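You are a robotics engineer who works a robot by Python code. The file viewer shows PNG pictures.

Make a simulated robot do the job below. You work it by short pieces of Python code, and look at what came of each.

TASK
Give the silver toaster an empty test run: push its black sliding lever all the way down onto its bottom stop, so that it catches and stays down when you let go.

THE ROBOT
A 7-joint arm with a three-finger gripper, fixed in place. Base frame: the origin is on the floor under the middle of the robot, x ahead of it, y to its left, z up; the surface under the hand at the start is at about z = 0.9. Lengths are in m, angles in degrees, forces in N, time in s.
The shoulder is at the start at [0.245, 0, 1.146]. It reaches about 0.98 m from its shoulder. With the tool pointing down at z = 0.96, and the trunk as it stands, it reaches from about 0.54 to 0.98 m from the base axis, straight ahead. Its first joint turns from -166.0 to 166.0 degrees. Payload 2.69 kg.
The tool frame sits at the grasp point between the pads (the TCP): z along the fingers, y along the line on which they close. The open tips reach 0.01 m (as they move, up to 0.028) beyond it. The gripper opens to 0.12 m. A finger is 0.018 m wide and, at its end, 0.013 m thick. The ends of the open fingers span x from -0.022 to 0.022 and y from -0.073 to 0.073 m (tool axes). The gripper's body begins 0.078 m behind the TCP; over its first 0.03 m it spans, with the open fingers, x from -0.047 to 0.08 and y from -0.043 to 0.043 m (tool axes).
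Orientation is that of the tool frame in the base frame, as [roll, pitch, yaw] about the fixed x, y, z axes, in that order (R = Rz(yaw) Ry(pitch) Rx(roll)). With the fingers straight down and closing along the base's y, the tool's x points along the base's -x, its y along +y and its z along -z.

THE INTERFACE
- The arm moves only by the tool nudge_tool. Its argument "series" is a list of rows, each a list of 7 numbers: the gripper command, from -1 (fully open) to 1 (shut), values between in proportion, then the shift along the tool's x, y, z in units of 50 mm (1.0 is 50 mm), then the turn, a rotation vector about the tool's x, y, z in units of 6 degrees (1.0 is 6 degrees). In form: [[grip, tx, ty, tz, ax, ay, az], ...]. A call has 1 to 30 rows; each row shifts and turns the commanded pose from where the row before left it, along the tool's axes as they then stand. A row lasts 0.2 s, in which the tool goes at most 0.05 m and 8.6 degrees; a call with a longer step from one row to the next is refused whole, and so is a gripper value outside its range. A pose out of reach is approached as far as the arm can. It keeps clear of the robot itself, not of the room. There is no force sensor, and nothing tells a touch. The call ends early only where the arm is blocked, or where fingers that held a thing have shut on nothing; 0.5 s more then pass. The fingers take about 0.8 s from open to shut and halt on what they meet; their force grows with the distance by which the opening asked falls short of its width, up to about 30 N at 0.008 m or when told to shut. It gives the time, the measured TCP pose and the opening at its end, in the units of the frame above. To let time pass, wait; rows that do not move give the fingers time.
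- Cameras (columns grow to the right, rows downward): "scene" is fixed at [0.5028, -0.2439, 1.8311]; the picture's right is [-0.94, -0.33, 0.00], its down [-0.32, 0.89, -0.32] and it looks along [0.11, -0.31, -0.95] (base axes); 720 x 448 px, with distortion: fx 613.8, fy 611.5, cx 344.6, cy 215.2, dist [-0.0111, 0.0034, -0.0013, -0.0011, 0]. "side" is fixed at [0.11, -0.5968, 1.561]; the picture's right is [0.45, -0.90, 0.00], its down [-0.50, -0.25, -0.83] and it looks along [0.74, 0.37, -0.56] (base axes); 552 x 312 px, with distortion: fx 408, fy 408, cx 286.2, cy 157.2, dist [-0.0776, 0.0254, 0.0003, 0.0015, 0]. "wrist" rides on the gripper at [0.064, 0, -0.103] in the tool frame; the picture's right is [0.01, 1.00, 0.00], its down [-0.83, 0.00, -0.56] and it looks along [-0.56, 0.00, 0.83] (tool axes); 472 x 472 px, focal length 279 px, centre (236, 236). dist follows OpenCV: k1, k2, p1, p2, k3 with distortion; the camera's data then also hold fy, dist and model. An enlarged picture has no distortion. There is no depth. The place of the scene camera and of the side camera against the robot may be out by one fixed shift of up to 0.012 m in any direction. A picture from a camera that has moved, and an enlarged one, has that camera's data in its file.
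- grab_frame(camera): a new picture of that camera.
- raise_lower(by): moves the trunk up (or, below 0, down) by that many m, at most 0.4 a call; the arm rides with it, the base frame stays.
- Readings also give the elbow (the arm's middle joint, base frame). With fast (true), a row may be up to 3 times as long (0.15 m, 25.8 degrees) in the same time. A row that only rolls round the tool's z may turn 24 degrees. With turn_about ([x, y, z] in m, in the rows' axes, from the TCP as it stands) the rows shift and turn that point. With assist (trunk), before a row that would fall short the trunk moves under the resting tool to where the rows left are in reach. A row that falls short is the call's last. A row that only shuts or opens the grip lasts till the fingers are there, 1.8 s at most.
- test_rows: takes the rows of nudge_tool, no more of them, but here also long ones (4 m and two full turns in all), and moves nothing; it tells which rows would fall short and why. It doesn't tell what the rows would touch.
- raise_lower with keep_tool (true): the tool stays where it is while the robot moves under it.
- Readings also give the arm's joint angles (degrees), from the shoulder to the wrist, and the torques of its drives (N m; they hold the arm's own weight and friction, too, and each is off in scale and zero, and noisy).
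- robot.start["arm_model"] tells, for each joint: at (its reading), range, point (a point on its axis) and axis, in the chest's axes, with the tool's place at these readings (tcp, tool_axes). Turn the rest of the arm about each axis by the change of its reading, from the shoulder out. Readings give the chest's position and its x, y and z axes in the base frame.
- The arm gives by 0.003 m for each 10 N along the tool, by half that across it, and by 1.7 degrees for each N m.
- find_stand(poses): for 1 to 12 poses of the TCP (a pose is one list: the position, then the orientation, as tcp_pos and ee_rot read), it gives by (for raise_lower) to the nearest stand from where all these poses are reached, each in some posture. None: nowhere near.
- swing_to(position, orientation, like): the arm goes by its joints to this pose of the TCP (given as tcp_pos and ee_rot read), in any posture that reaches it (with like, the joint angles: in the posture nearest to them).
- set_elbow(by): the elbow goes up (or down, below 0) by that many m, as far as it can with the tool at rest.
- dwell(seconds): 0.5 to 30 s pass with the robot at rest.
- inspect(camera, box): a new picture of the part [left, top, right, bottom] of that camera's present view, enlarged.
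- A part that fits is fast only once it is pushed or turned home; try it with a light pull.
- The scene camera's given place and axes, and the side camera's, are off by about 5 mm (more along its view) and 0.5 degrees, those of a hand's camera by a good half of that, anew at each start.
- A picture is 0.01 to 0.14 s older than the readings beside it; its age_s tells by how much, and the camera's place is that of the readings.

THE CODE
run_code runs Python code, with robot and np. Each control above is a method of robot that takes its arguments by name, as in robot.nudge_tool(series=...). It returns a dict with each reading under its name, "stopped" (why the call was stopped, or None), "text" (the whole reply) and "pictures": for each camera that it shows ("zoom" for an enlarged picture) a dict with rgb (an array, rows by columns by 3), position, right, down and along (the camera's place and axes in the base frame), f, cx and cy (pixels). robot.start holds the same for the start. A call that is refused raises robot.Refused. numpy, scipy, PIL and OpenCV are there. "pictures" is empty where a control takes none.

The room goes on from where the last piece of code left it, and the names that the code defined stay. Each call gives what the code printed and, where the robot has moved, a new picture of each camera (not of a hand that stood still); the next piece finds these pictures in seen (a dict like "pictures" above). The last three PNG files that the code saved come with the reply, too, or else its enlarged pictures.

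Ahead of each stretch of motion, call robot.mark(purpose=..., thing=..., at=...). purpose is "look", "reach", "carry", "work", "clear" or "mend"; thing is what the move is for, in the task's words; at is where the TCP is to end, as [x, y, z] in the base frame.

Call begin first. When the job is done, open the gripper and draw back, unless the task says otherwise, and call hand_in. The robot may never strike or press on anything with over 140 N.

Request:
begin()

```text
The code runs in /workdir/runs/start0.
time_s: 0.0
tcp_pos: [0.5592, -0.179, 1.2841]
ee_rot: [179.9, 0.0, -180.0]
grip_width: 0.1196
joint angles: [22.4, -4.1, -7.0, 103.5, -0.5, 80.5, -29.3]
joint torques: [0.39, -9.42, 0.44, -9.43, 0.11, 0.07, 0.02]
elbow: [0.2539, -0.0089, 1.5406]
trunk travel left (down, up): [-0.442, 0.144]
chest position: [0.2459, -0.0001, 1.145]
chest axes: [[1.0, 0.0004, -0.0006], [-0.0004, 1.0, 0.0], [0.0006, 0.0, 1.0]]
at 0 s; pictures: scene, wrist, side
```

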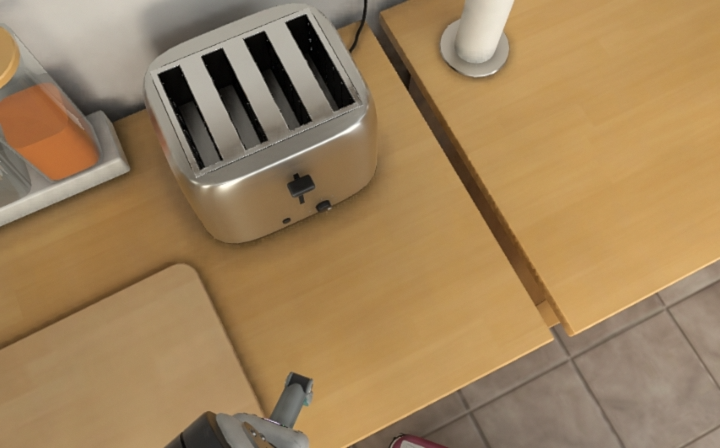

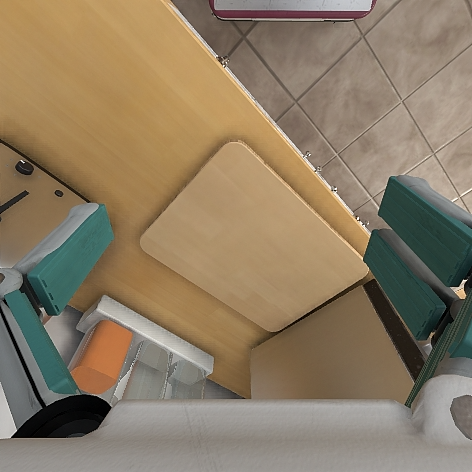

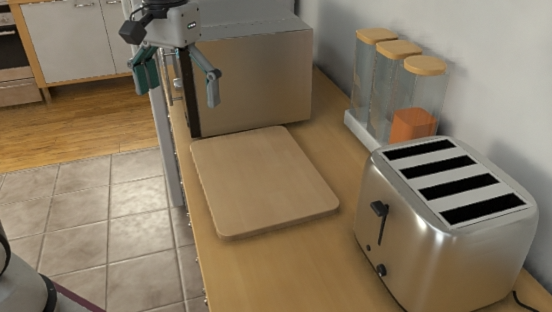

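```python
from PIL import Image
print(robot.start.keys())
print(robot.start['arm_model'])
for k,p in robot.start['pictures'].items():
    print(k,{a:b for a,b in p.items() if a!='rgb'})
z1=robot.inspect(camera='scene',box=[255,150,365,240])['pictures']['zoom']
z2=robot.inspect(camera='side',box=[340,185,430,285])['pictures']['zoom']
z3=robot.inspect(camera='wrist',box=[0,130,120,250])['pictures']['zoom']
for i,z in enumerate([z1,z2,z3]):
    print({a:b for a,b in z.items() if a!='rgb'},z['rgb'].shape)
    Image.fromarray(z['rgb']).save(f'z{i}.png')
```

```text
dict_keys(['stopped', 'text', 'time_s', 'tcp_pos', 'ee_rot', 'grip_width', 'joint angles', 'joint torques', 'elbow', 'trunk travel left (down, up)', 'chest position', 'chest axes', 'pictures', 'arm_model'])
{'at': [22.42, -4.1, -6.97, 103.54, -0.5, 80.53, -29.31], 'range': [[-164.0, 164.0], [-84.0, 118.0], [-147.0, 147.0], [2.0, 147.0], [-164.0, 164.0], [-115.0, 115.0], [-172.0, 172.0]], 'point': [[-0.0006, 0.0, -0.1564], [-0.0007, 0.0001, 0.0014], [-0.0085, 0.0033, 0.1187], [0.0067, -0.0081, 0.3953], [0.1078, -0.0652, 0.4151], [0.3113, -0.1793, 0.3763], [0.3113, -0.1793, 0.3063]], 'axis': [[0.0006, 0.0, -1.0], [0.3813, 0.9244, 0.0002], [-0.0666, 0.0273, 0.9974], [0.4904, 0.8715, 0.0089], [0.8604, -0.4825, -0.164], [0.4892, 0.8722, 0.0003], [0.0007, 0.0, -1.0]], 'slides': [False, False, False, False, False, False, False], 'tcp': [0.3114, -0.1793, 0.1409], 'tool_axes': [[-1.0, -0.0005, -0.0007], [-0.0005, 1.0, 0.0], [0.0007, 0.0, -1.0]]}
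scene {'position': array([ 0.5028, -0.2439,  1.8311]), 'right': array([-0.9429, -0.333 ,  0.    ]), 'down': array([-0.315 ,  0.8918, -0.3248]), 'along': array([ 0.1082, -0.3062, -0.9458]), 'f': 613.8, 'cx': 344.6, 'cy': 215.2, 'fy': 611.5, 'dist': array([-0.0111,  0.0034, -0.0013, -0.0011,  0.    ]), 'model': 'radial', 'age_s': 0.024}
wrist {'position': array([ 0.4952, -0.1788,  1.386 ]), 'right': array([-5.7e-03,  1.0e+00,  2.0e-04]), 'down': array([0.8315, 0.0047, 0.5555]), 'along': array([ 0.5555,  0.0033, -0.8315]), 'f': 278.8, 'cx': 236.0, 'cy': 236.0, 'age_s': 0.029}
side {'position': array([ 0.11  , -0.5968,  1.561 ]), 'right': array([ 0.4453, -0.8954,  0.    ]), 'down': array([-0.503 , -0.2502, -0.8273]), 'along': array([ 0.7407,  0.3684, -0.5618]), 'f': 408.0, 'cx': 286.2, 'cy': 157.2, 'fy': 408.0, 'dist': array([-0.0776,  0.0254,  0.0003,  0.0015,  0.    ]), 'model': 'radial', 'age_s': 0.042}
{'position': array([ 0.5028, -0.2439,  1.8311]), 'right': array([-0.9429, -0.333 ,  0.    ]), 'down': array([-0.315 ,  0.8918, -0.3248]), 'along': array([ 0.1082, -0.3062, -0.9458]), 'f': 3055.1, 'cx': 532.1, 'cy': 325.8, 'age_s': 0.024} (450, 720, 3)
{'position': array([ 0.11  , -0.5968,  1.561 ]), 'right': array([ 0.4453, -0.8954,  0.    ]), 'down': array([-0.503 , -0.2502, -0.8273]), 'along': array([ 0.7407,  0.3684, -0.5618]), 'f': 1259.7, 'cx': -32.5, 'cy': -86.1, 'age_s': 0.042} (315, 552, 3)
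{'position': array([ 0.4952, -0.1788,  1.386 ]), 'right': array([-5.7e-03,  1.0e+00,  2.0e-04]), 'down': array([0.8315, 0.0047, 0.5555]), 'along': array([ 0.5555,  0.0033, -0.8315]), 'f': 1096.7, 'cx': 928.3, 'cy': 416.9, 'age_s': 0.029} (472, 472, 3)
at 0 s; pictures: z0.png, z1.png, z2.png
```

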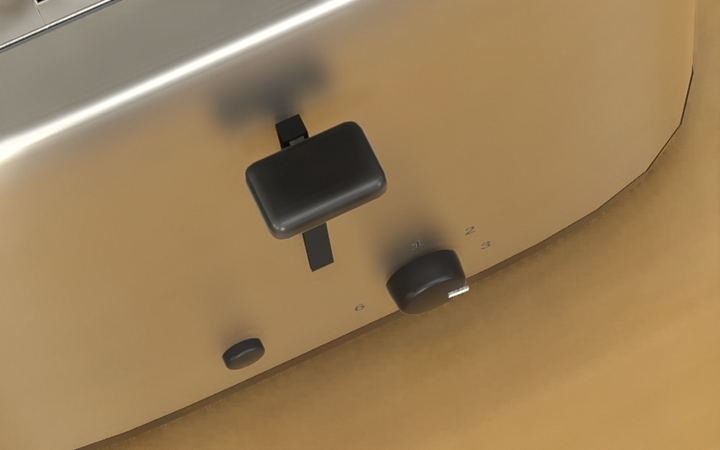

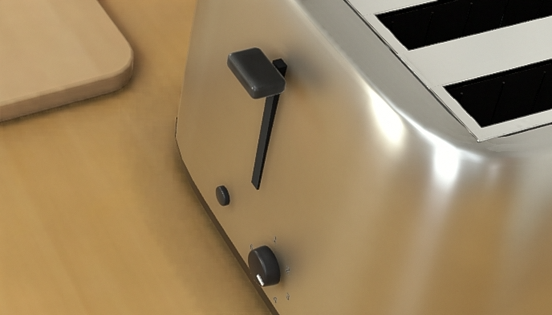

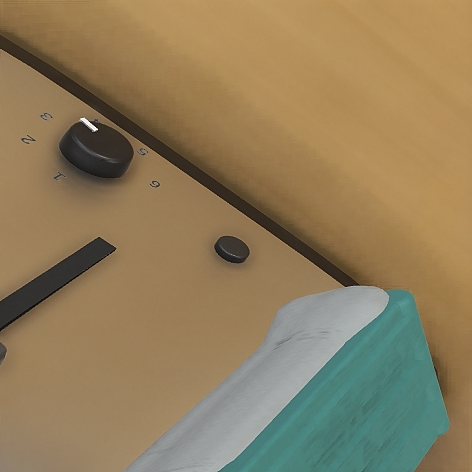

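```python
import cv2
def ray(p,u,v):
    if 'dist' in p and p['dist'] is not None:
        K=np.array([[p['f'],0,p['cx']],[0,p.get('fy',p['f']),p['cy']],[0,0,1]])
        x,y=cv2.undistortPoints(np.array([[[u,v]]],float),K,np.array(p['dist']))[0,0]
    else:
        x=(u-p['cx'])/p['f'];y=(v-p['cy'])/p['f']
    d=p['along']+x*p['right']+y*p['down']
    return np.array(p['position']),d/np.linalg.norm(d)
def tri(*rs):
    A=np.zeros((3,3));b=np.zeros(3)
    for o,d in rs:
        M=np.eye(3)-np.outer(d,d);A+=M;b+=M@o
    X=np.linalg.solve(A,b)
    return X,[round(float(np.linalg.norm(np.cross(X-o,d))),4) for o,d in rs]
def proj(p,X):
    d=np.array(X)-p['position'];x=d@p['right']/(d@p['along']);y=d@p['down']/(d@p['along'])
    if 'dist' in p:
        K=np.array([[p['f'],0,p['cx']],[0,p.get('fy',p['f']),p['cy']],[0,0,1]])
        return cv2.projectPoints(np.array([[x,y,1.]]),np.zeros(3),np.zeros(3),K,np.array(p['dist']))[0][0,0]
    return np.array([p['cx']+p['f']*x,p['cy']+p['f']*y])
def onz(r,z):
    o,d=r;return o+d*(z-o[2])/d[2]
np.set_printoptions(precision=4,suppress=True)
print('slot bottom',tri(ray(z1,322,267),ray(z2,255.5,187),ray(z3,108,243)))
print('slot bottom no wrist',tri(ray(z1,322,267),ray(z2,255.5,187)))
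print('button',tri(ray(z1,245,357),ray(z2,221,196),ray(z3,232,247)))
print('dial mark',tri(ray(z1,458,292),ray(z2,260,280),ray(z3,89,125)))
print('slot top',tri(ray(z1,287,119),ray(z2,281,61)))
print('lever top centre',tri(ray(z1,314,174),ray(z2,256,68)))
za=robot.inspect(camera='scene',box=[130,0,400,260])['pictures']['zoom']
zb=robot.inspect(camera='side',box=[340,120,552,312])['pictures']['zoom']
zc=robot.inspect(camera='side',box=[355,192,405,232])['pictures']['zoom']
for i,z in enumerate([za,zb,zc]):
    print({a:b for a,b in z.items() if a!='rgb'},z['rgb'].shape)
    im=Image.fromarray(z['rgb']);im.resize((im.width*2,im.height*2),Image.LANCZOS).save(f'z{i}.png')
```

```text
slot bottom (array([ 0.6741, -0.5101,  0.9864]), [0.011, 0.0039, 0.01])
slot bottom no wrist (array([ 0.6626, -0.512 ,  1.0004]), [0.0027, 0.0027])
button (array([ 0.6926, -0.4866,  0.95  ]), [0.0109, 0.0039, 0.0101])
dial mark (array([ 0.6395, -0.5283,  0.9474]), [0.0114, 0.0036, 0.0102])
slot top (array([ 0.666 , -0.5143,  1.0985]), [0.001, 0.001])
lever top centre (array([ 0.6544, -0.503 ,  1.0978]), [0.0015, 0.0015])
{'position': array([ 0.5028, -0.2439,  1.8311]), 'right': array([-0.9429, -0.333 ,  0.    ]), 'down': array([-0.315 ,  0.8918, -0.3248]), 'along': array([ 0.1082, -0.3062, -0.9458]), 'f': 1058.0, 'cx': 497.0, 'cy': 372.2, 'age_s': 0.024} (450, 720, 3)
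{'position': array([ 0.11  , -0.5968,  1.561 ]), 'right': array([ 0.4453, -0.8954,  0.    ]), 'down': array([-0.503 , -0.2502, -0.8273]), 'along': array([ 0.7407,  0.3684, -0.5618]), 'f': 645.8, 'cx': 73.4, 'cy': 60.6, 'age_s': 0.042} (315, 552, 3)
{'position': array([ 0.11  , -0.5968,  1.561 ]), 'right': array([ 0.4453, -0.8954,  0.    ]), 'down': array([-0.503 , -0.2502, -0.8273]), 'along': array([ 0.7407,  0.3684, -0.5618]), 'f': 3167.2, 'cx': -456.1, 'cy': -271.0, 'age_s': 0.042} (315, 552, 3)
at 0 s; pictures: z0.png, z1.png, z2.png
```

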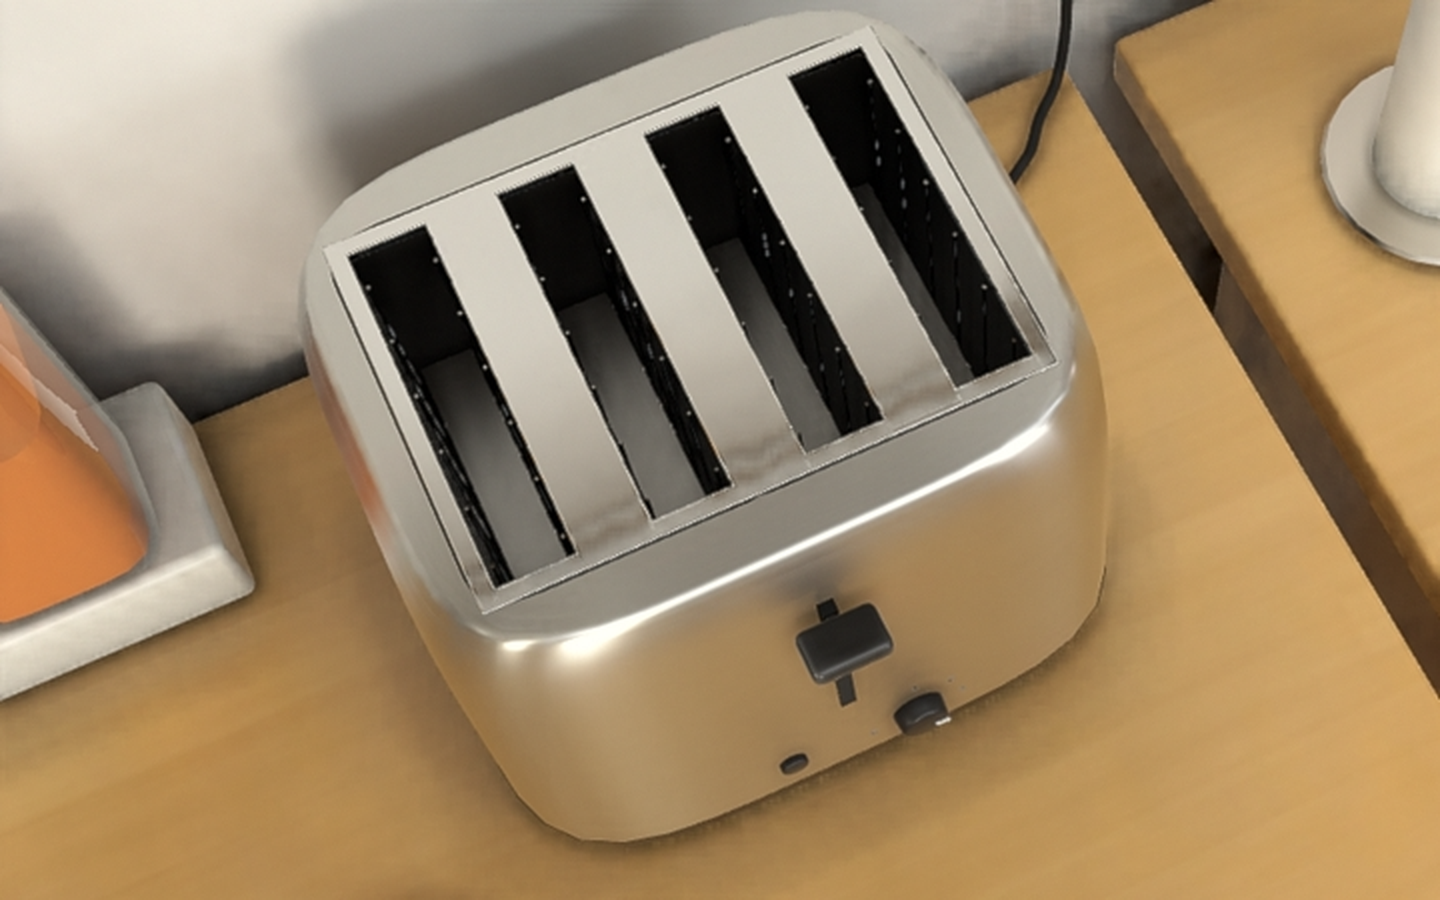

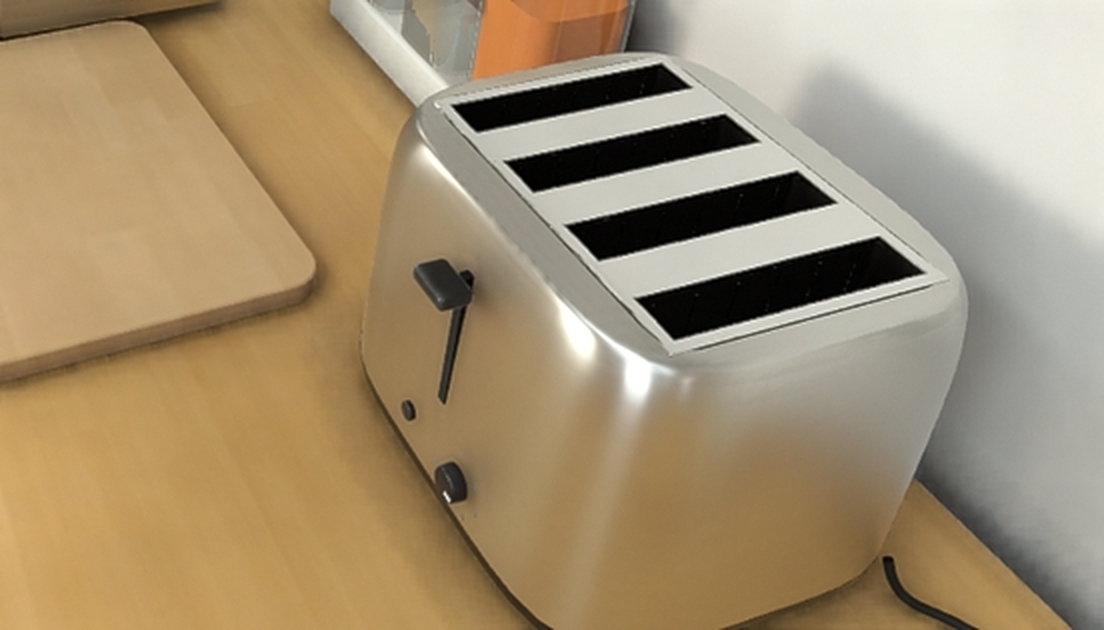

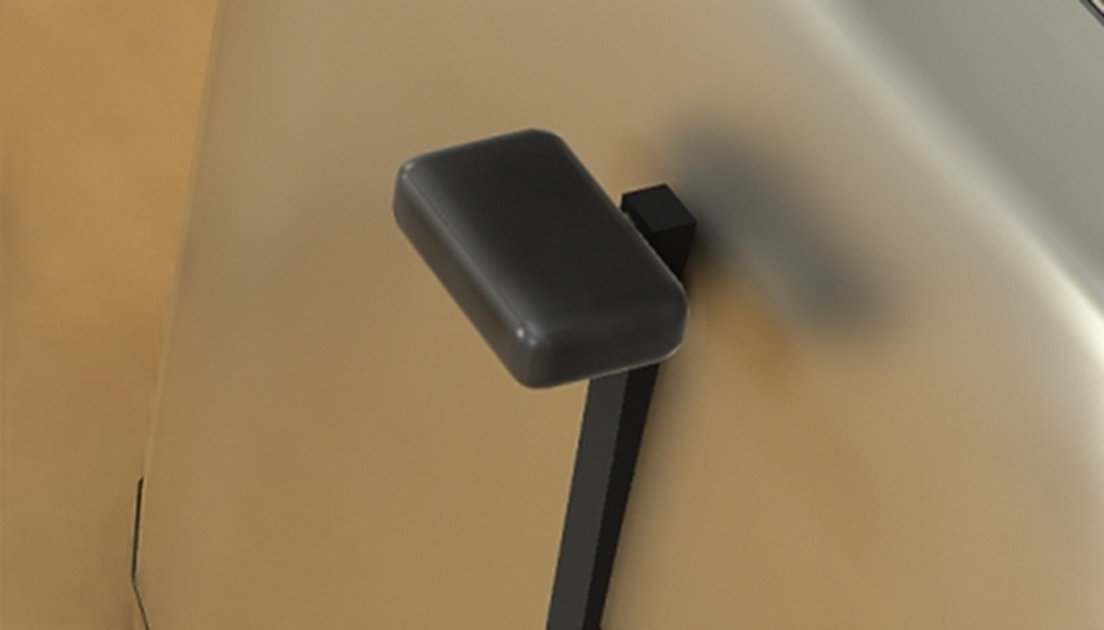

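```python
P={}
for n,a,b in [('FL',(485,612),(440,104)),('FR',(1056,361),(672,352)),('BR',(870,27),(946,279)),('BL',(324,248),(668,56))]:
    P[n],e=tri(ray(za,a[0]/2,a[1]/2),ray(zb,b[0]/2,b[1]/2));print(n,P[n],e)
for a,b in [('FL','FR'),('BL','BR'),('BL','FL'),('BR','FR')]:
    d=P[a]-P[b];print(a,b,np.linalg.norm(d),np.degrees(np.arctan2(d[1],d[0])))
for n,a,b in [('lever front-left',(277,230),(405,167)),('front-right',(385,181),(530,342)),('back-right',(353,122),(686,293)),('back-left',(246,168),(545,129))]:
    print(n,tri(ray(z1,*a),ray(zc,b[0]/2,b[1]/2)))
zd=robot.inspect(camera='scene',box=[200,350,340,448])['pictures']['zoom']
ze=robot.inspect(camera='side',box=[100,0,260,120])['pictures']['zoom']
zf=robot.grab_frame(camera='wrist')['pictures']['wrist']
for i,z in enumerate([zd,ze,zf]):
    print({a:b for a,b in z.items() if a!='rgb'},z['rgb'].shape)
    im=Image.fromarray(z['rgb']);im.resize((im.width*2,im.height*2),Image.LANCZOS).save(f'z{i}.png')
```

```text
FL [ 0.7747 -0.4617  1.1271] [0.0036, 0.0036]
FR [ 0.6115 -0.6206  1.1327] [0.0007, 0.0007]
BR [ 0.7291 -0.7371  1.1313] [0.0001, 0.0001]
BL [ 0.893  -0.5782  1.1284] [0.0029, 0.0029]
FL FR 0.22792533202949683 44.247589730024096
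BL BR 0.22828232767670334 44.103883329625106
BL FL 0.16604921757702817 -44.578364719226485
BR FR 0.1654695590148027 -44.71516633167447
lever front-left (array([ 0.6583, -0.4861,  1.0976]), [0.0022, 0.0022])
front-right (array([ 0.6363, -0.5072,  1.0981]), [0.0014, 0.0014])
back-right (array([ 0.65  , -0.52  ,  1.0991]), [0.0019, 0.0019])
back-left (array([ 0.6716, -0.4988,  1.0981]), [0.0016, 0.0016])
{'position': array([ 0.5028, -0.2439,  1.8311]), 'right': array([-0.9429, -0.333 ,  0.    ]), 'down': array([-0.315 ,  0.8918, -0.3248]), 'along': array([ 0.1082, -0.3062, -0.9458]), 'f': 2791.4, 'cx': 699.3, 'cy': -616.3, 'age_s': 0.024} (450, 720, 3)
{'position': array([ 0.11  , -0.5968,  1.561 ]), 'right': array([ 0.4453, -0.8954,  0.    ]), 'down': array([-0.503 , -0.2502, -0.8273]), 'along': array([ 0.7407,  0.3684, -0.5618]), 'f': 1031.9, 'cx': 551.5, 'cy': 408.7, 'age_s': 0.042} (315, 552, 3)
{'position': array([ 0.4952, -0.1788,  1.386 ]), 'right': array([-0.0057,  1.    ,  0.0002]), 'down': array([0.8315, 0.0047, 0.5555]), 'along': array([ 0.5555,  0.0033, -0.8315]), 'f': 278.8, 'cx': 236.0, 'cy': 236.0, 'age_s': 0.029} (472, 472, 3)
at 0 s; pictures: z0.png, z1.png, z2.png
```

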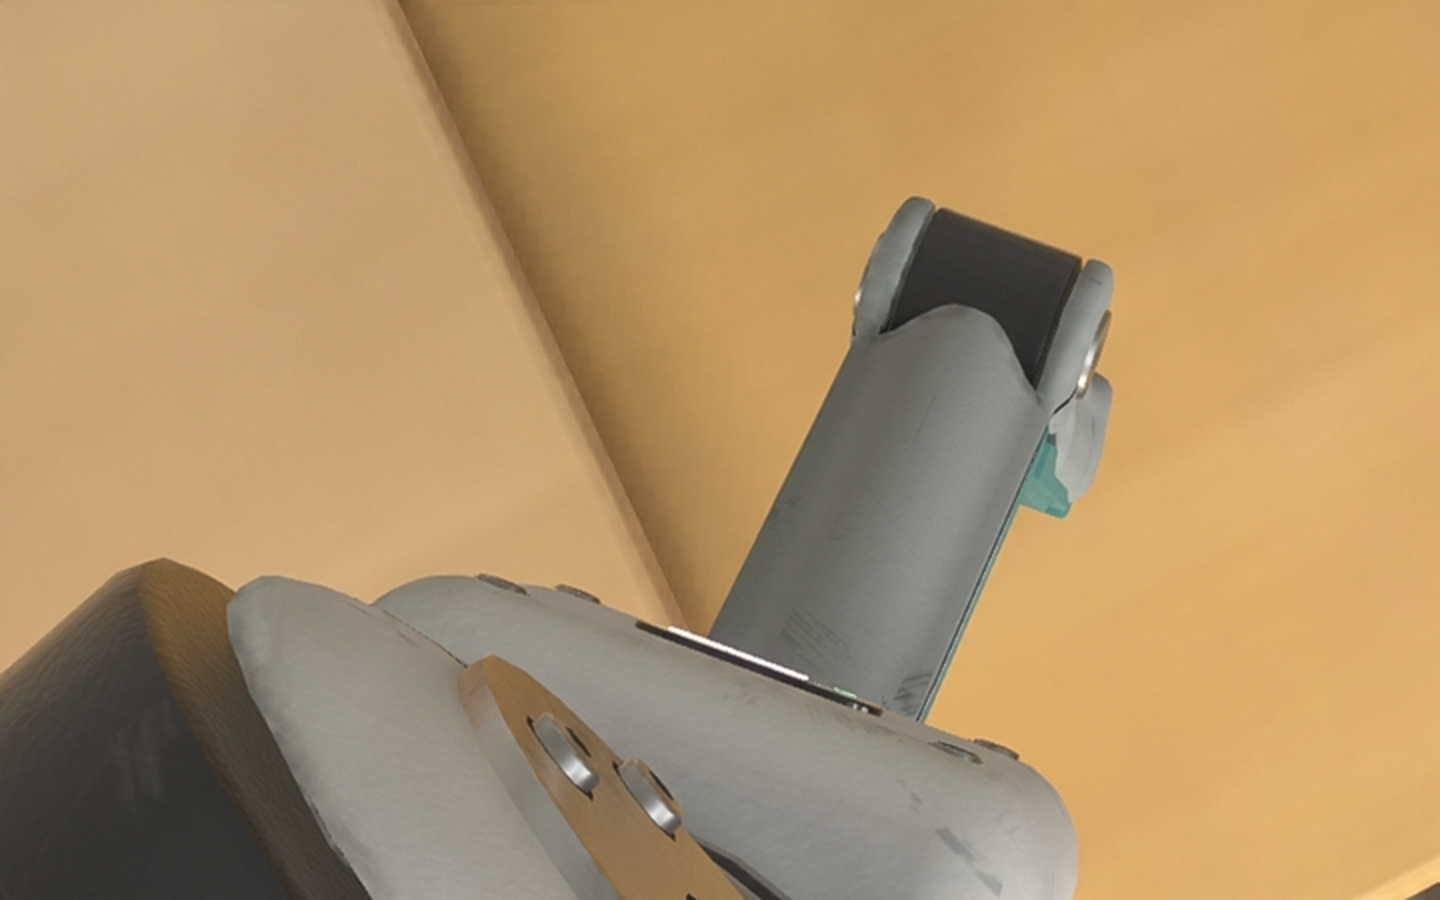

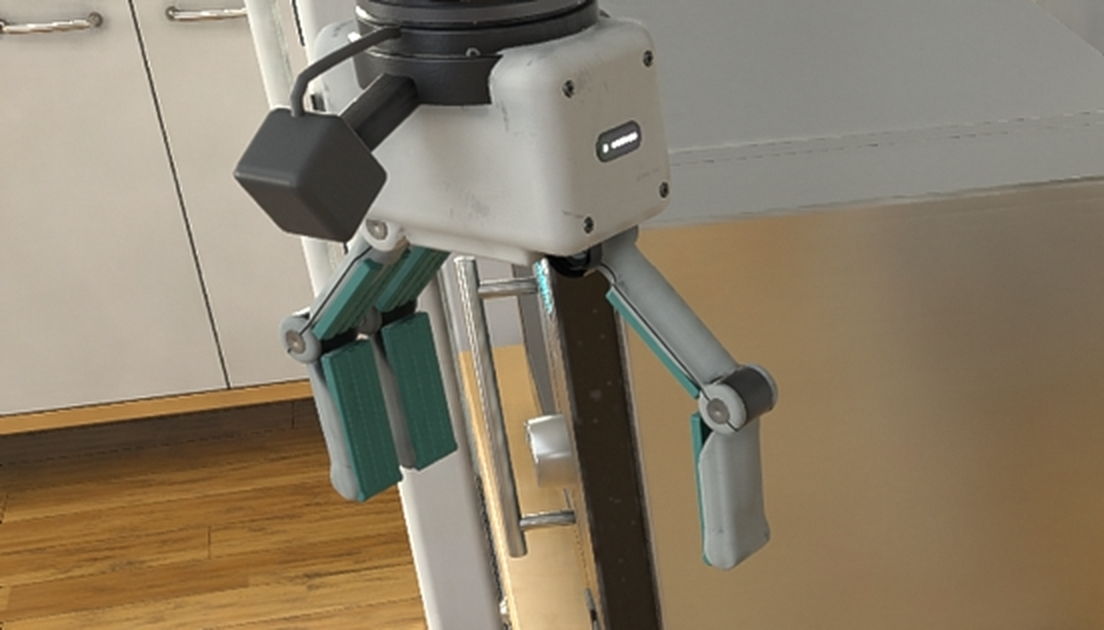

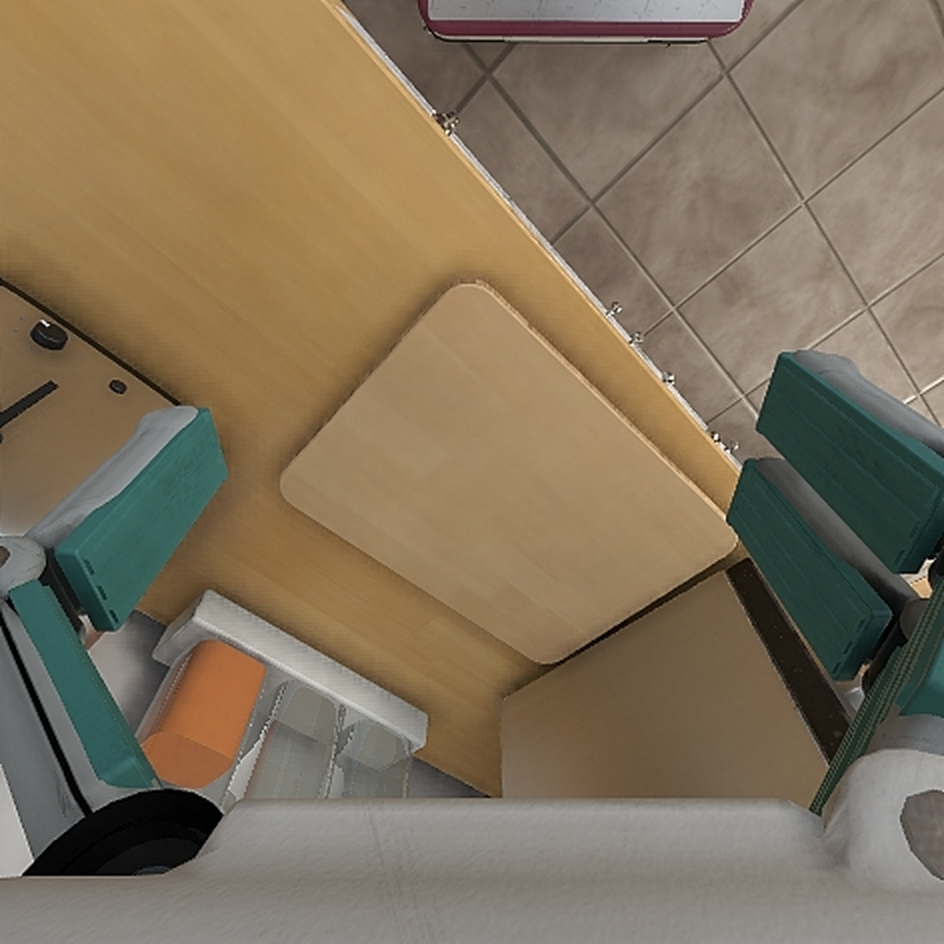

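```python
from scipy.spatial.transform import Rotation as Rot
s=robot.start
p0=np.array(s['tcp_pos']);R0=Rot.from_euler('xyz',s['ee_rot'],degrees=True).as_matrix()
print(R0)
for t in [(0.022,0.06,0.01),(0.004,0.06,0.01),(-0.004,0.06,0.01),(-0.022,0.06,0.01),(0.009,-0.06,0.01),(-0.009,-0.06,0.01)]:
    X=p0+R0@np.array(t)
    print(t,'side',2*proj(ze,X),'scene',2*proj(zd,X),'wrist',2*proj(zf,X))
print('w+side slot bottom',tri(ray(z2,255.5,187),ray(z3,108,243)))
print('w+side button',tri(ray(z2,221,196),ray(z3,232,247)))
print('w+scene slot bottom',tri(ray(z1,322,267),ray(z3,108,243)))
print('finger corner',tri(ray(zd,1066/2,518/2),ray(ze,705/2,563/2)),p0+R0@np.array((0.009,-0.06,0.01)))
```

```text
[[-1.     -0.     -0.    ]
 [-0.      1.      0.0017]
 [ 0.      0.0017 -1.    ]]
(0.022, 0.06, 0.01) side [352.7126 510.5794] scene [ 558.8473 1959.8052] wrist [757.0828 343.2431]
(0.004, 0.06, 0.01) side [392.5163 488.695 ] scene [ 370.4017 1883.1616] wrist [734.0939 419.4025]
(-0.004, 0.06, 0.01) side [409.7005 479.247 ] scene [ 287.1241 1849.2914] wrist [725.0037 449.5173]
(-0.022, 0.06, 0.01) side [447.2798 458.5855] scene [ 100.8103 1773.5148] wrist [706.6469 510.3313]
(0.009, -0.06, 0.01) side [688.4209 572.3651] scene [911.0583 560.5429] wrist [198.7294 396.2797]
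(-0.009, -0.06, 0.01) side [723.3165 547.9857] scene [734.8962 494.5371] wrist [218.7708 464.4727]
w+side slot bottom (array([ 0.686 , -0.5104,  0.9778]), [0.0009, 0.0009])
w+side button (array([ 0.7051, -0.4867,  0.9403]), [0.0009, 0.0009])
w+scene slot bottom (array([ 0.6734, -0.5099,  0.9835]), [0.0103, 0.0103])
finger corner (array([ 0.5392, -0.25  ,  1.2841]), [0.0034, 0.0034]) [ 0.5502 -0.239   1.274 ]
at 0 s; pictures: none, as the robot has not moved
```

```python
from scipy.optimize import least_squares
# observations: (point name, cam name, picture dict, toolR (for wrist), u, v, sigma px)
obs=[]
def add(n,c,p,u,v,sg=1.5,R=None): obs.append((n,c,p,R,u,v,sg))
for n,a,b in [('FL',(485,612),(440,104)),('FR',(1056,361),(672,352)),('BR',(870,27),(946,279)),('BL',(324,248),(668,56))]:
    add(n,'scene',za,a[0]/2,a[1]/2,1);add(n,'side',zb,b[0]/2,b[1]/2,1)
for n,a,b in [('lFL',(277,230),(405,167)),('lFR',(385,181),(530,342)),('lBR',(353,122),(686,293)),('lBL',(246,168),(545,129))]:
    add(n,'scene',z1,*a,3);add(n,'side',zc,b[0]/2,b[1]/2,3)
for n,a,b,c in [('slotb',(322,267),(255.5,187),(108,243)),('button',(245,357),(221,196),(232,247)),('dial',(458,292),(260,280),(89,125))]:
    add(n,'scene',z1,*a,2);add(n,'side',z2,*b,1.5);add(n,'wrist',z3,*c,1.5,R0)
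add('railTR','scene',z1,301,119,3);add('railTR','side',zc,652/2,232/2,2)
add('railTL','scene',z1,277,128,3);add('railTL','side',zc,623/2,194/2,2)
known={}
for n,t,sd,w in [('f1',(0.022,0.06,0.01),(360,502),(780,353)),('f2',(0.004,0.06,0.01),(401,480),(756,428)),('f3',(-0.004,0.06,0.01),(418,470),(745,461)),('f4',(-0.022,0.06,0.01),(456,450),(727,521)),('f5',(0.009,-0.06,0.01),(704,563),(208,408)),('f6',(-0.009,-0.06,0.01),None,(228,474))]:
    known[n]=p0+R0@np.array(t)
    if sd: add(n,'side',ze,sd[0]/2,sd[1]/2,1)
    add(n,'wrist',zf,w[0]/2,w[1]/2,1,R0)
add('f5','scene',zd,1066/2,518/2,3)
def corr(p,c,R,x):
    i={'scene':0,'side':6,'wrist':12}[c]
    dp=x[i:i+3].copy();dr=x[i+3:i+6].copy()
    if c=='wrist': dp=R@dp;dr=R@dr
    else: dp=dp+x[18:21]
    Q=Rot.from_rotvec(dr).as_matrix()
    q={k:v for k,v in p.items()}
    q['position']=p['position']+dp
    for k in('right','down','along'): q[k]=Q@p[k]
    return q
def bundle(extra=None):
    names=sorted({o[0] for o in obs})
    X0=[known[n] if n in known else tri(*[ray(o[2],o[4],o[5]) for o in obs if o[0]==n])[0] for n in names]
    pri=np.array(([.004]*3+[np.radians(.4)]*3)*2+[.0025]*3+[np.radians(.25)]*3+[.006]*3)
    def res(x):
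        Pn=dict(zip(names,x[21:].reshape(-1,3)));r=list(x[:21]/pri)
        for n,c,p,R,u,v,sg in obs: r+=list((proj(corr(p,c,R,x),Pn[n])-[u,v])/sg)
        for n in known:
            if n in Pn: r+=list((Pn[n]-known[n])/0.001)
        zs=[Pn[k][2] for k in('FL','FR','BR','BL')];r+=list((zs-np.mean(zs))/0.0007)
        if extra: r+=extra(Pn)
        return np.array(r)
    S=least_squares(res,np.r_[np.zeros(21),np.ravel(X0)],x_scale=0.01)
    return S.x[:21],dict(zip(names,S.x[21:].reshape(-1,3))),S
cx,Pn,S=bundle()
print(S.cost,cx.reshape(-1,3))
for n in Pn: print(n,Pn[n])
d=Pn['FL']-Pn['FR']+Pn['BL']-Pn['BR'];print(np.degrees(np.arctan2(d[1],d[0])))
d=Pn['FL']+Pn['FR']-Pn['BL']-Pn['BR'];print(np.degrees(np.arctan2(d[1],d[0])))
```

```text
27.313246076887793 [[ 0.0027  0.0028 -0.0041]
 [ 0.0023 -0.0122 -0.0063]
 [-0.0009 -0.001   0.001 ]
 [ 0.0023 -0.0005  0.0051]
 [ 0.0006 -0.0035  0.0028]
 [-0.0012  0.0032  0.0009]
 [ 0.0041  0.004  -0.0069]]
BL [ 0.9066 -0.5713  1.1183]
BR [ 0.7426 -0.7323  1.1185]
FL [ 0.7874 -0.453   1.1179]
FR [ 0.625  -0.6147  1.1184]
button [ 0.697  -0.4814  0.9474]
dial [ 0.6439 -0.5225  0.9452]
f1 [ 0.5372 -0.1187  1.2743]
f2 [ 0.5549 -0.1187  1.2743]
f3 [ 0.5633 -0.1188  1.2745]
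f4 [ 0.5812 -0.1185  1.2744]
f5 [ 0.5506 -0.2396  1.274 ]
f6 [ 0.5679 -0.2392  1.274 ]
lBL [ 0.6858 -0.4912  1.0848]
lBR [ 0.6642 -0.5128  1.0854]
lFL [ 0.6725 -0.4784  1.0841]
lFR [ 0.6505 -0.4997  1.0841]
railTL [ 0.6811 -0.5025  1.0833]
railTR [ 0.6762 -0.5071  1.0833]
slotb [ 0.6781 -0.5045  0.9842]
44.685404033231485
135.10116325618506
at 0 s; pictures: none, as the robot has not moved
```

```python
a=np.radians(134.9);nv=np.array([np.cos(a),np.sin(a),0]);tv=np.array([np.sin(a),-np.cos(a),0]);up=np.array([0,0,1.])
rail=np.array([0.6785,-0.5047,0])
th=np.radians(48)
tz=-np.sin(th)*nv-np.cos(th)*up;tx=-tv;ty=np.cross(tz,tx)
Rp=np.c_[tx,ty,tz];print(Rp,Rot.from_matrix(Rp).as_euler('xyz',degrees=True))
tip=rail+0.013*nv+up*1.122
ph=tip-0.028*tz;print(ph)
def rows_from(poses,p,R,grips):
    out=[]
    for (q,Q),g in zip(poses,grips):
        out.append([float(g)]+list(map(float,R.T@(q-p)/0.05))+list(map(float,np.degrees(Rot.from_matrix(R.T@Q).as_rotvec())/6)))
        p,R=q,Q
    return out
def line(p,R,q,Q,N):
    w=np.sin(np.pi*(np.arange(N)+.5)/N)**0.6;s=np.cumsum(w)/w.sum()
    rv=Rot.from_matrix(R.T@Q).as_rotvec()
    return [(p+(q-p)*k,R@Rot.from_rotvec(rv*k).as_matrix()) for k in s]
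N=12
poses=line(p0,R0,ph,Rp,N)
grips=np.clip(-1+2*(np.arange(N)+1)/7,-1,1)
rows=rows_from(poses,p0,R0,grips)
print(np.array(rows))
more=rows_from(line(ph,Rp,ph-0.125*up,Rp,5),ph,Rp,[1]*5)
print(robot.test_rows(series=rows+more)['text'])
```

```text
[[-0.7083 -0.4723  0.5246]
 [-0.7059  0.474  -0.5264]
 [-0.     -0.7431 -0.6691]] [-132.     0.  -135.1]
[ 0.6546 -0.4808  1.1407]
[[-0.7143 -0.0637 -0.2015  0.0953  0.2533 -0.1042 -0.2347]
 [-0.4286 -0.1099 -0.382   0.1931  0.4829 -0.1987 -0.4474]
 [-0.1429 -0.1162 -0.4972  0.2832  0.638  -0.2626 -0.5911]
 [ 0.1429 -0.0909 -0.5663  0.3735  0.7479 -0.3078 -0.693 ]
 [ 0.4286 -0.0415 -0.5916  0.459   0.8194 -0.3373 -0.7593]
 [ 0.7143  0.022  -0.5747  0.5305  0.8549 -0.3518 -0.7921]
 [ 1.      0.0879 -0.5204  0.5775  0.8549 -0.3518 -0.7921]
 [ 1.      0.1443 -0.438   0.5914  0.8194 -0.3373 -0.7593]
 [ 1.      0.1807 -0.3399  0.566   0.7479 -0.3078 -0.693 ]
 [ 1.      0.1892 -0.239   0.498   0.638  -0.2626 -0.5911]
 [ 1.      0.1638 -0.146   0.3837  0.4829 -0.1987 -0.4474]
 [ 1.      0.0933 -0.0621  0.2029  0.2533 -0.1042 -0.2347]]
every row is in reach
at 0 s; pictures: scene, wrist, side
```

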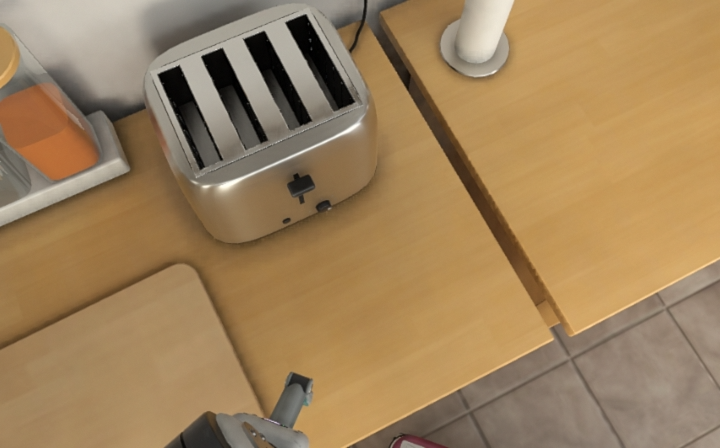

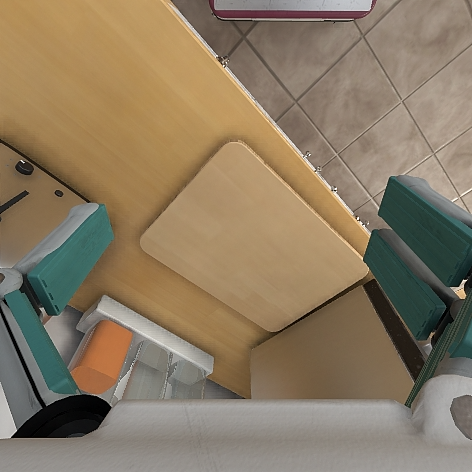

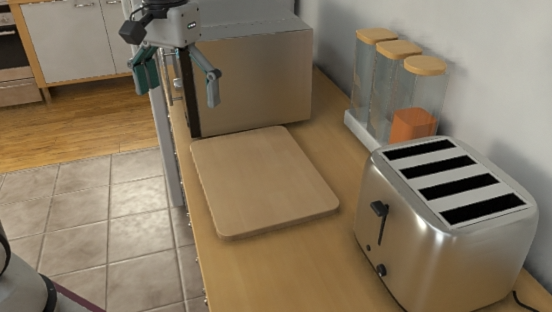

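```python
robot.mark(purpose='reach',thing="toaster's black sliding lever",at=ph.tolist())
r1=robot.nudge_tool(series=rows);print(r1['text'])
def show(zs,k=2):
    for i,z in enumerate(zs):
        im=Image.fromarray(z['rgb']);im.resize((im.width*k,im.height*k),Image.LANCZOS).save(f'z{i}.png')
h1=robot.inspect(camera='wrist',box=[160,140,340,320])['pictures']['zoom']
h2=robot.inspect(camera='side',box=[330,150,430,255])['pictures']['zoom']
h3=robot.inspect(camera='scene',box=[245,150,355,240])['pictures']['zoom']
show([h1,h2,h3])
```

```text
time_s: 2.9
tcp_pos: [0.6562, -0.4811, 1.1406]
ee_rot: [-132.1, 0.0, -135.1]
grip_width: 0.0001
joint angles: [63.1, 20.7, 14.3, 111.2, 4.4, 0.8, -101.3]
joint torques: [0.49, -17.7, 0.71, -8.95, 0.03, -1.27, -0.03]
elbow: [0.3316, -0.1486, 1.4978]
joints allow a turn about the tool's z of: [350.0, -160.0]
trunk travel left (down, up): [-0.442, 0.144]
chest position: [0.2463, 0.0004, 1.1432]
chest axes: [[1.0, 0.0, -0.0007], [0.0, 1.0, 0.0005], [0.0007, -0.0005, 1.0]]
at 3 s; pictures: scene, wrist, side, z0.png, z1.png, z2.png
```

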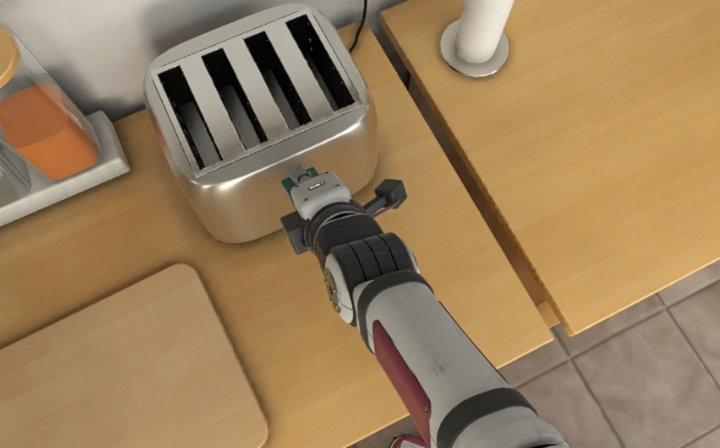

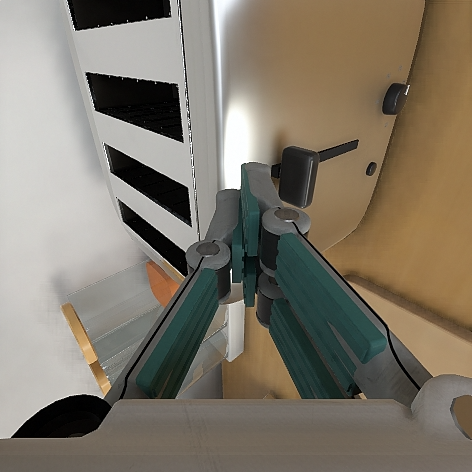

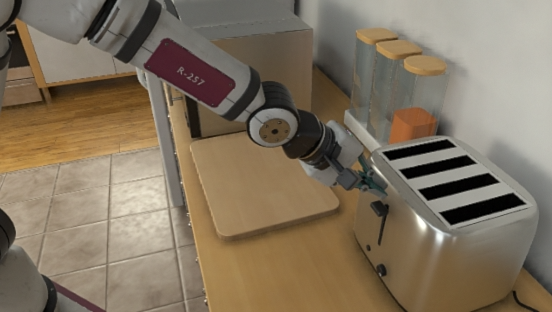

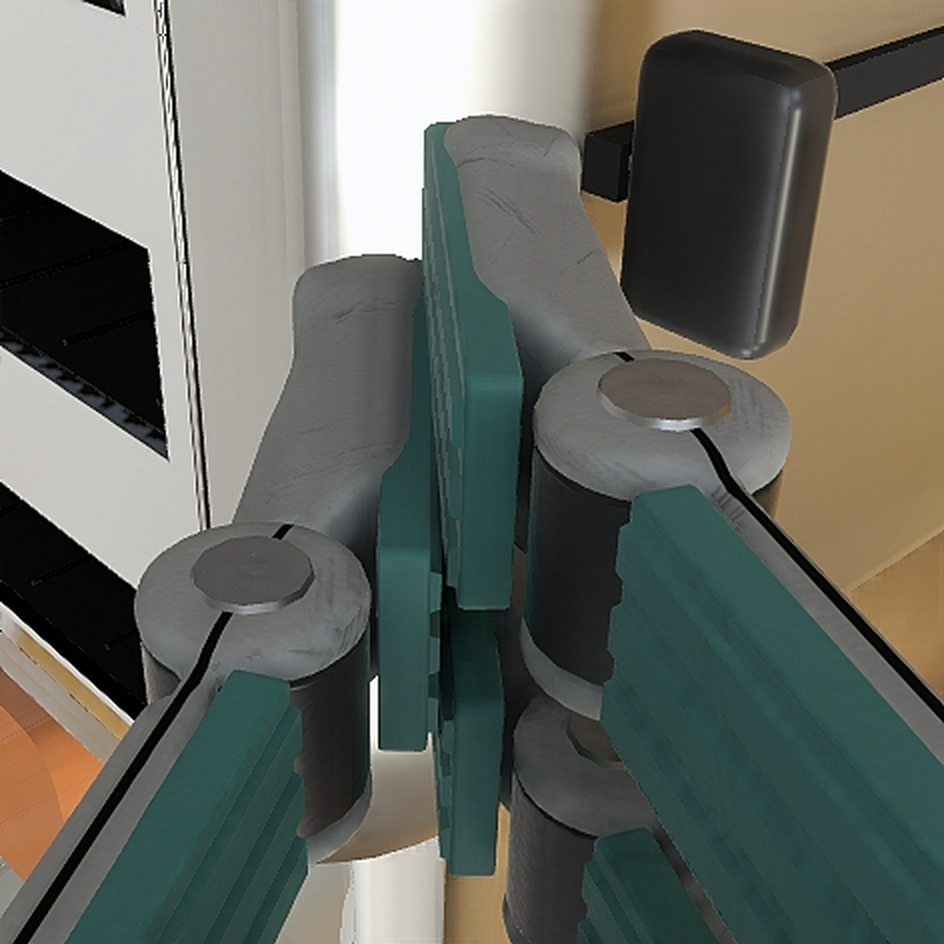

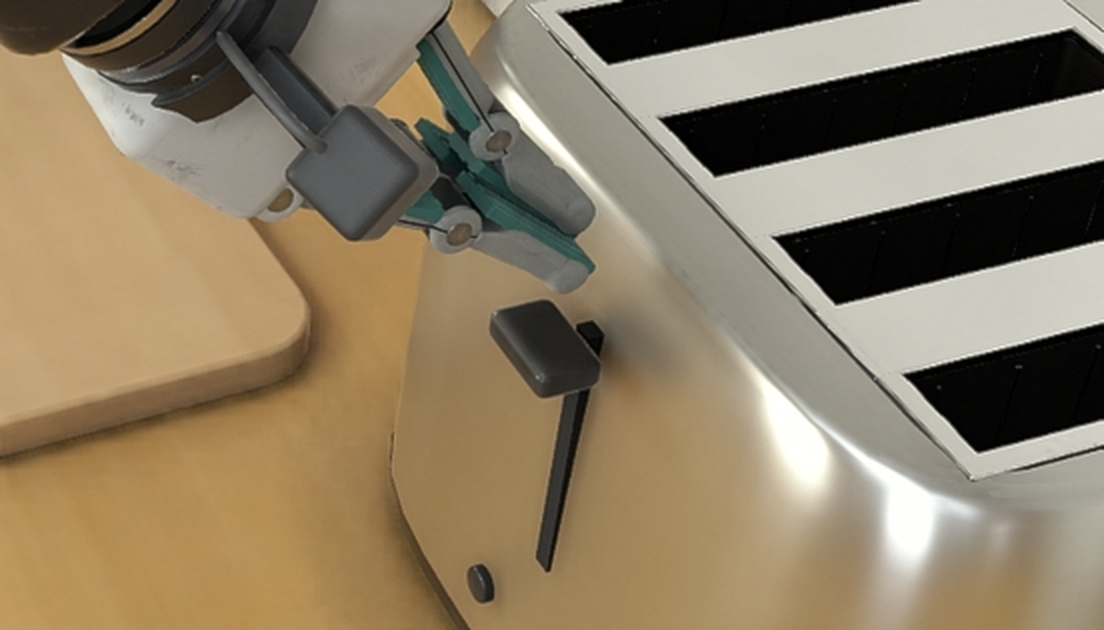

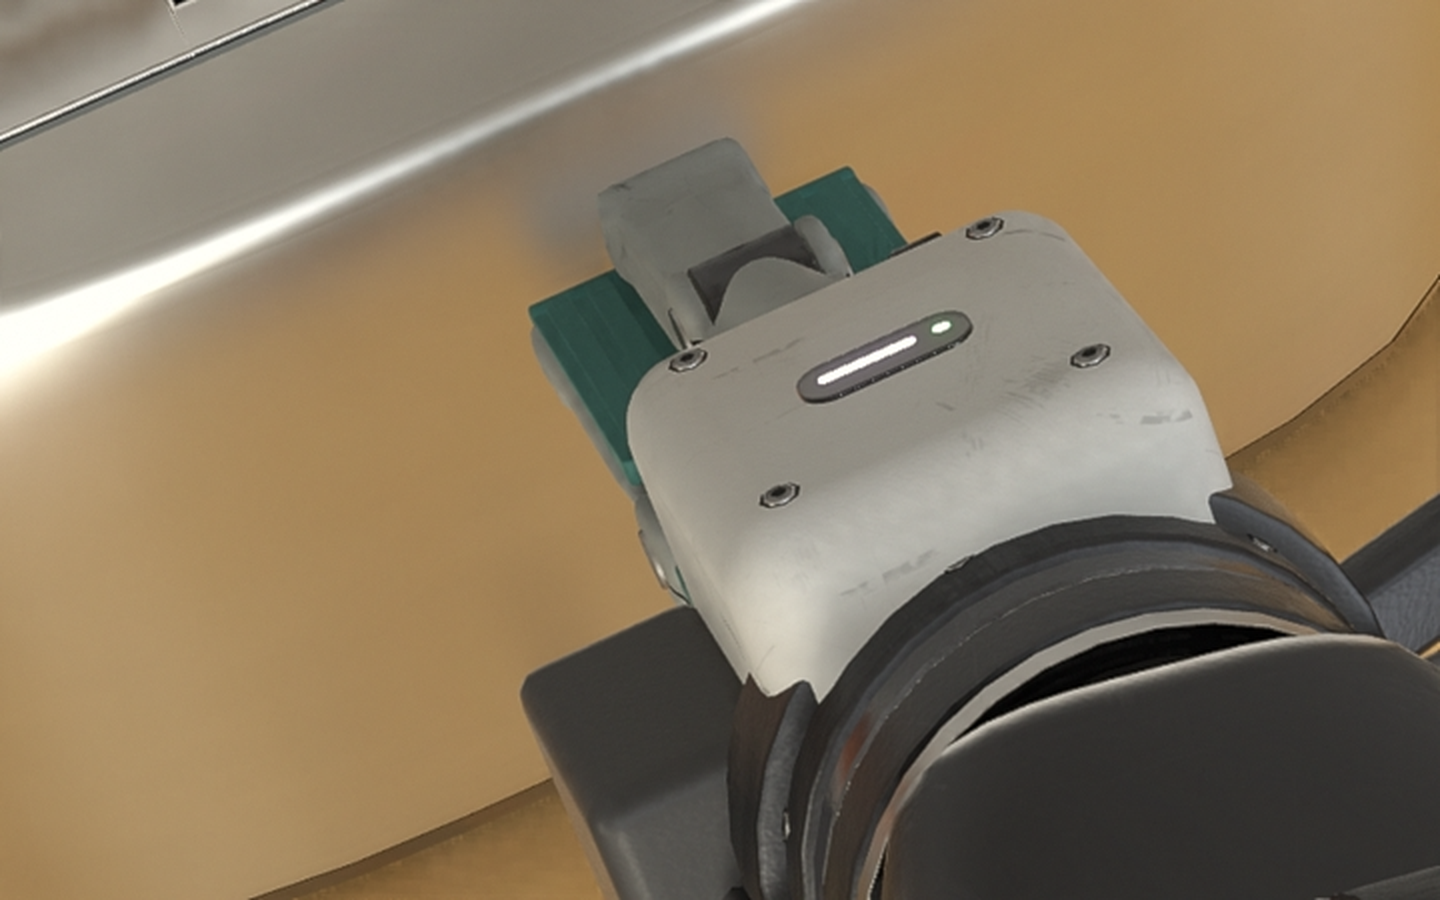

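```python
p1=np.array(r1['tcp_pos']);R1=Rot.from_euler('xyz',r1['ee_rot'],degrees=True).as_matrix()
h4=robot.inspect(camera='wrist',box=[260,65,420,225])['pictures']['zoom']
h5=robot.inspect(camera='side',box=[355,175,405,225])['pictures']['zoom']
h6=robot.inspect(camera='wrist',box=[230,135,330,235])['pictures']['zoom']
show([h4,h5,h6])
for n in ['lFL','lFR','lBL','lBR','railTL','railTR','slotb','button','dial']:
    print(n,2*proj(corr(h4,'wrist',R1,cx),Pn[n]))
for t in [(0.022,0,0.028),(-0.022,0,0.028)]:
    X=p1+R1@np.array(t)
    print(t,2*proj(corr(h1,'wrist',R1,cx),X),2*proj(corr(h5,'side',R1,cx),X),2*proj(corr(h3,'scene',R1,cx),X))
```

```text
lFL [235.6133 866.0266]
lFR [285.4307 567.1694]
lBL [ 91.9071 808.5733]
lBR [114.4816 525.7316]
railTL [ 75.9933 692.8828]
railTR [ 83.1764 631.893 ]
slotb [564.8792 483.8873]
button [653.0519 632.6502]
dial [857.7783 169.7479]
(0.022, 0, 0.028) [426.3508 116.6792] [666.7646 278.7662] [847.7162 155.5904]
(-0.022, 0, 0.028) [419.5084 522.3029] [505.308  86.252] [524.7405 299.6099]
at 3 s; pictures: z0.png, z1.png, z2.png
```

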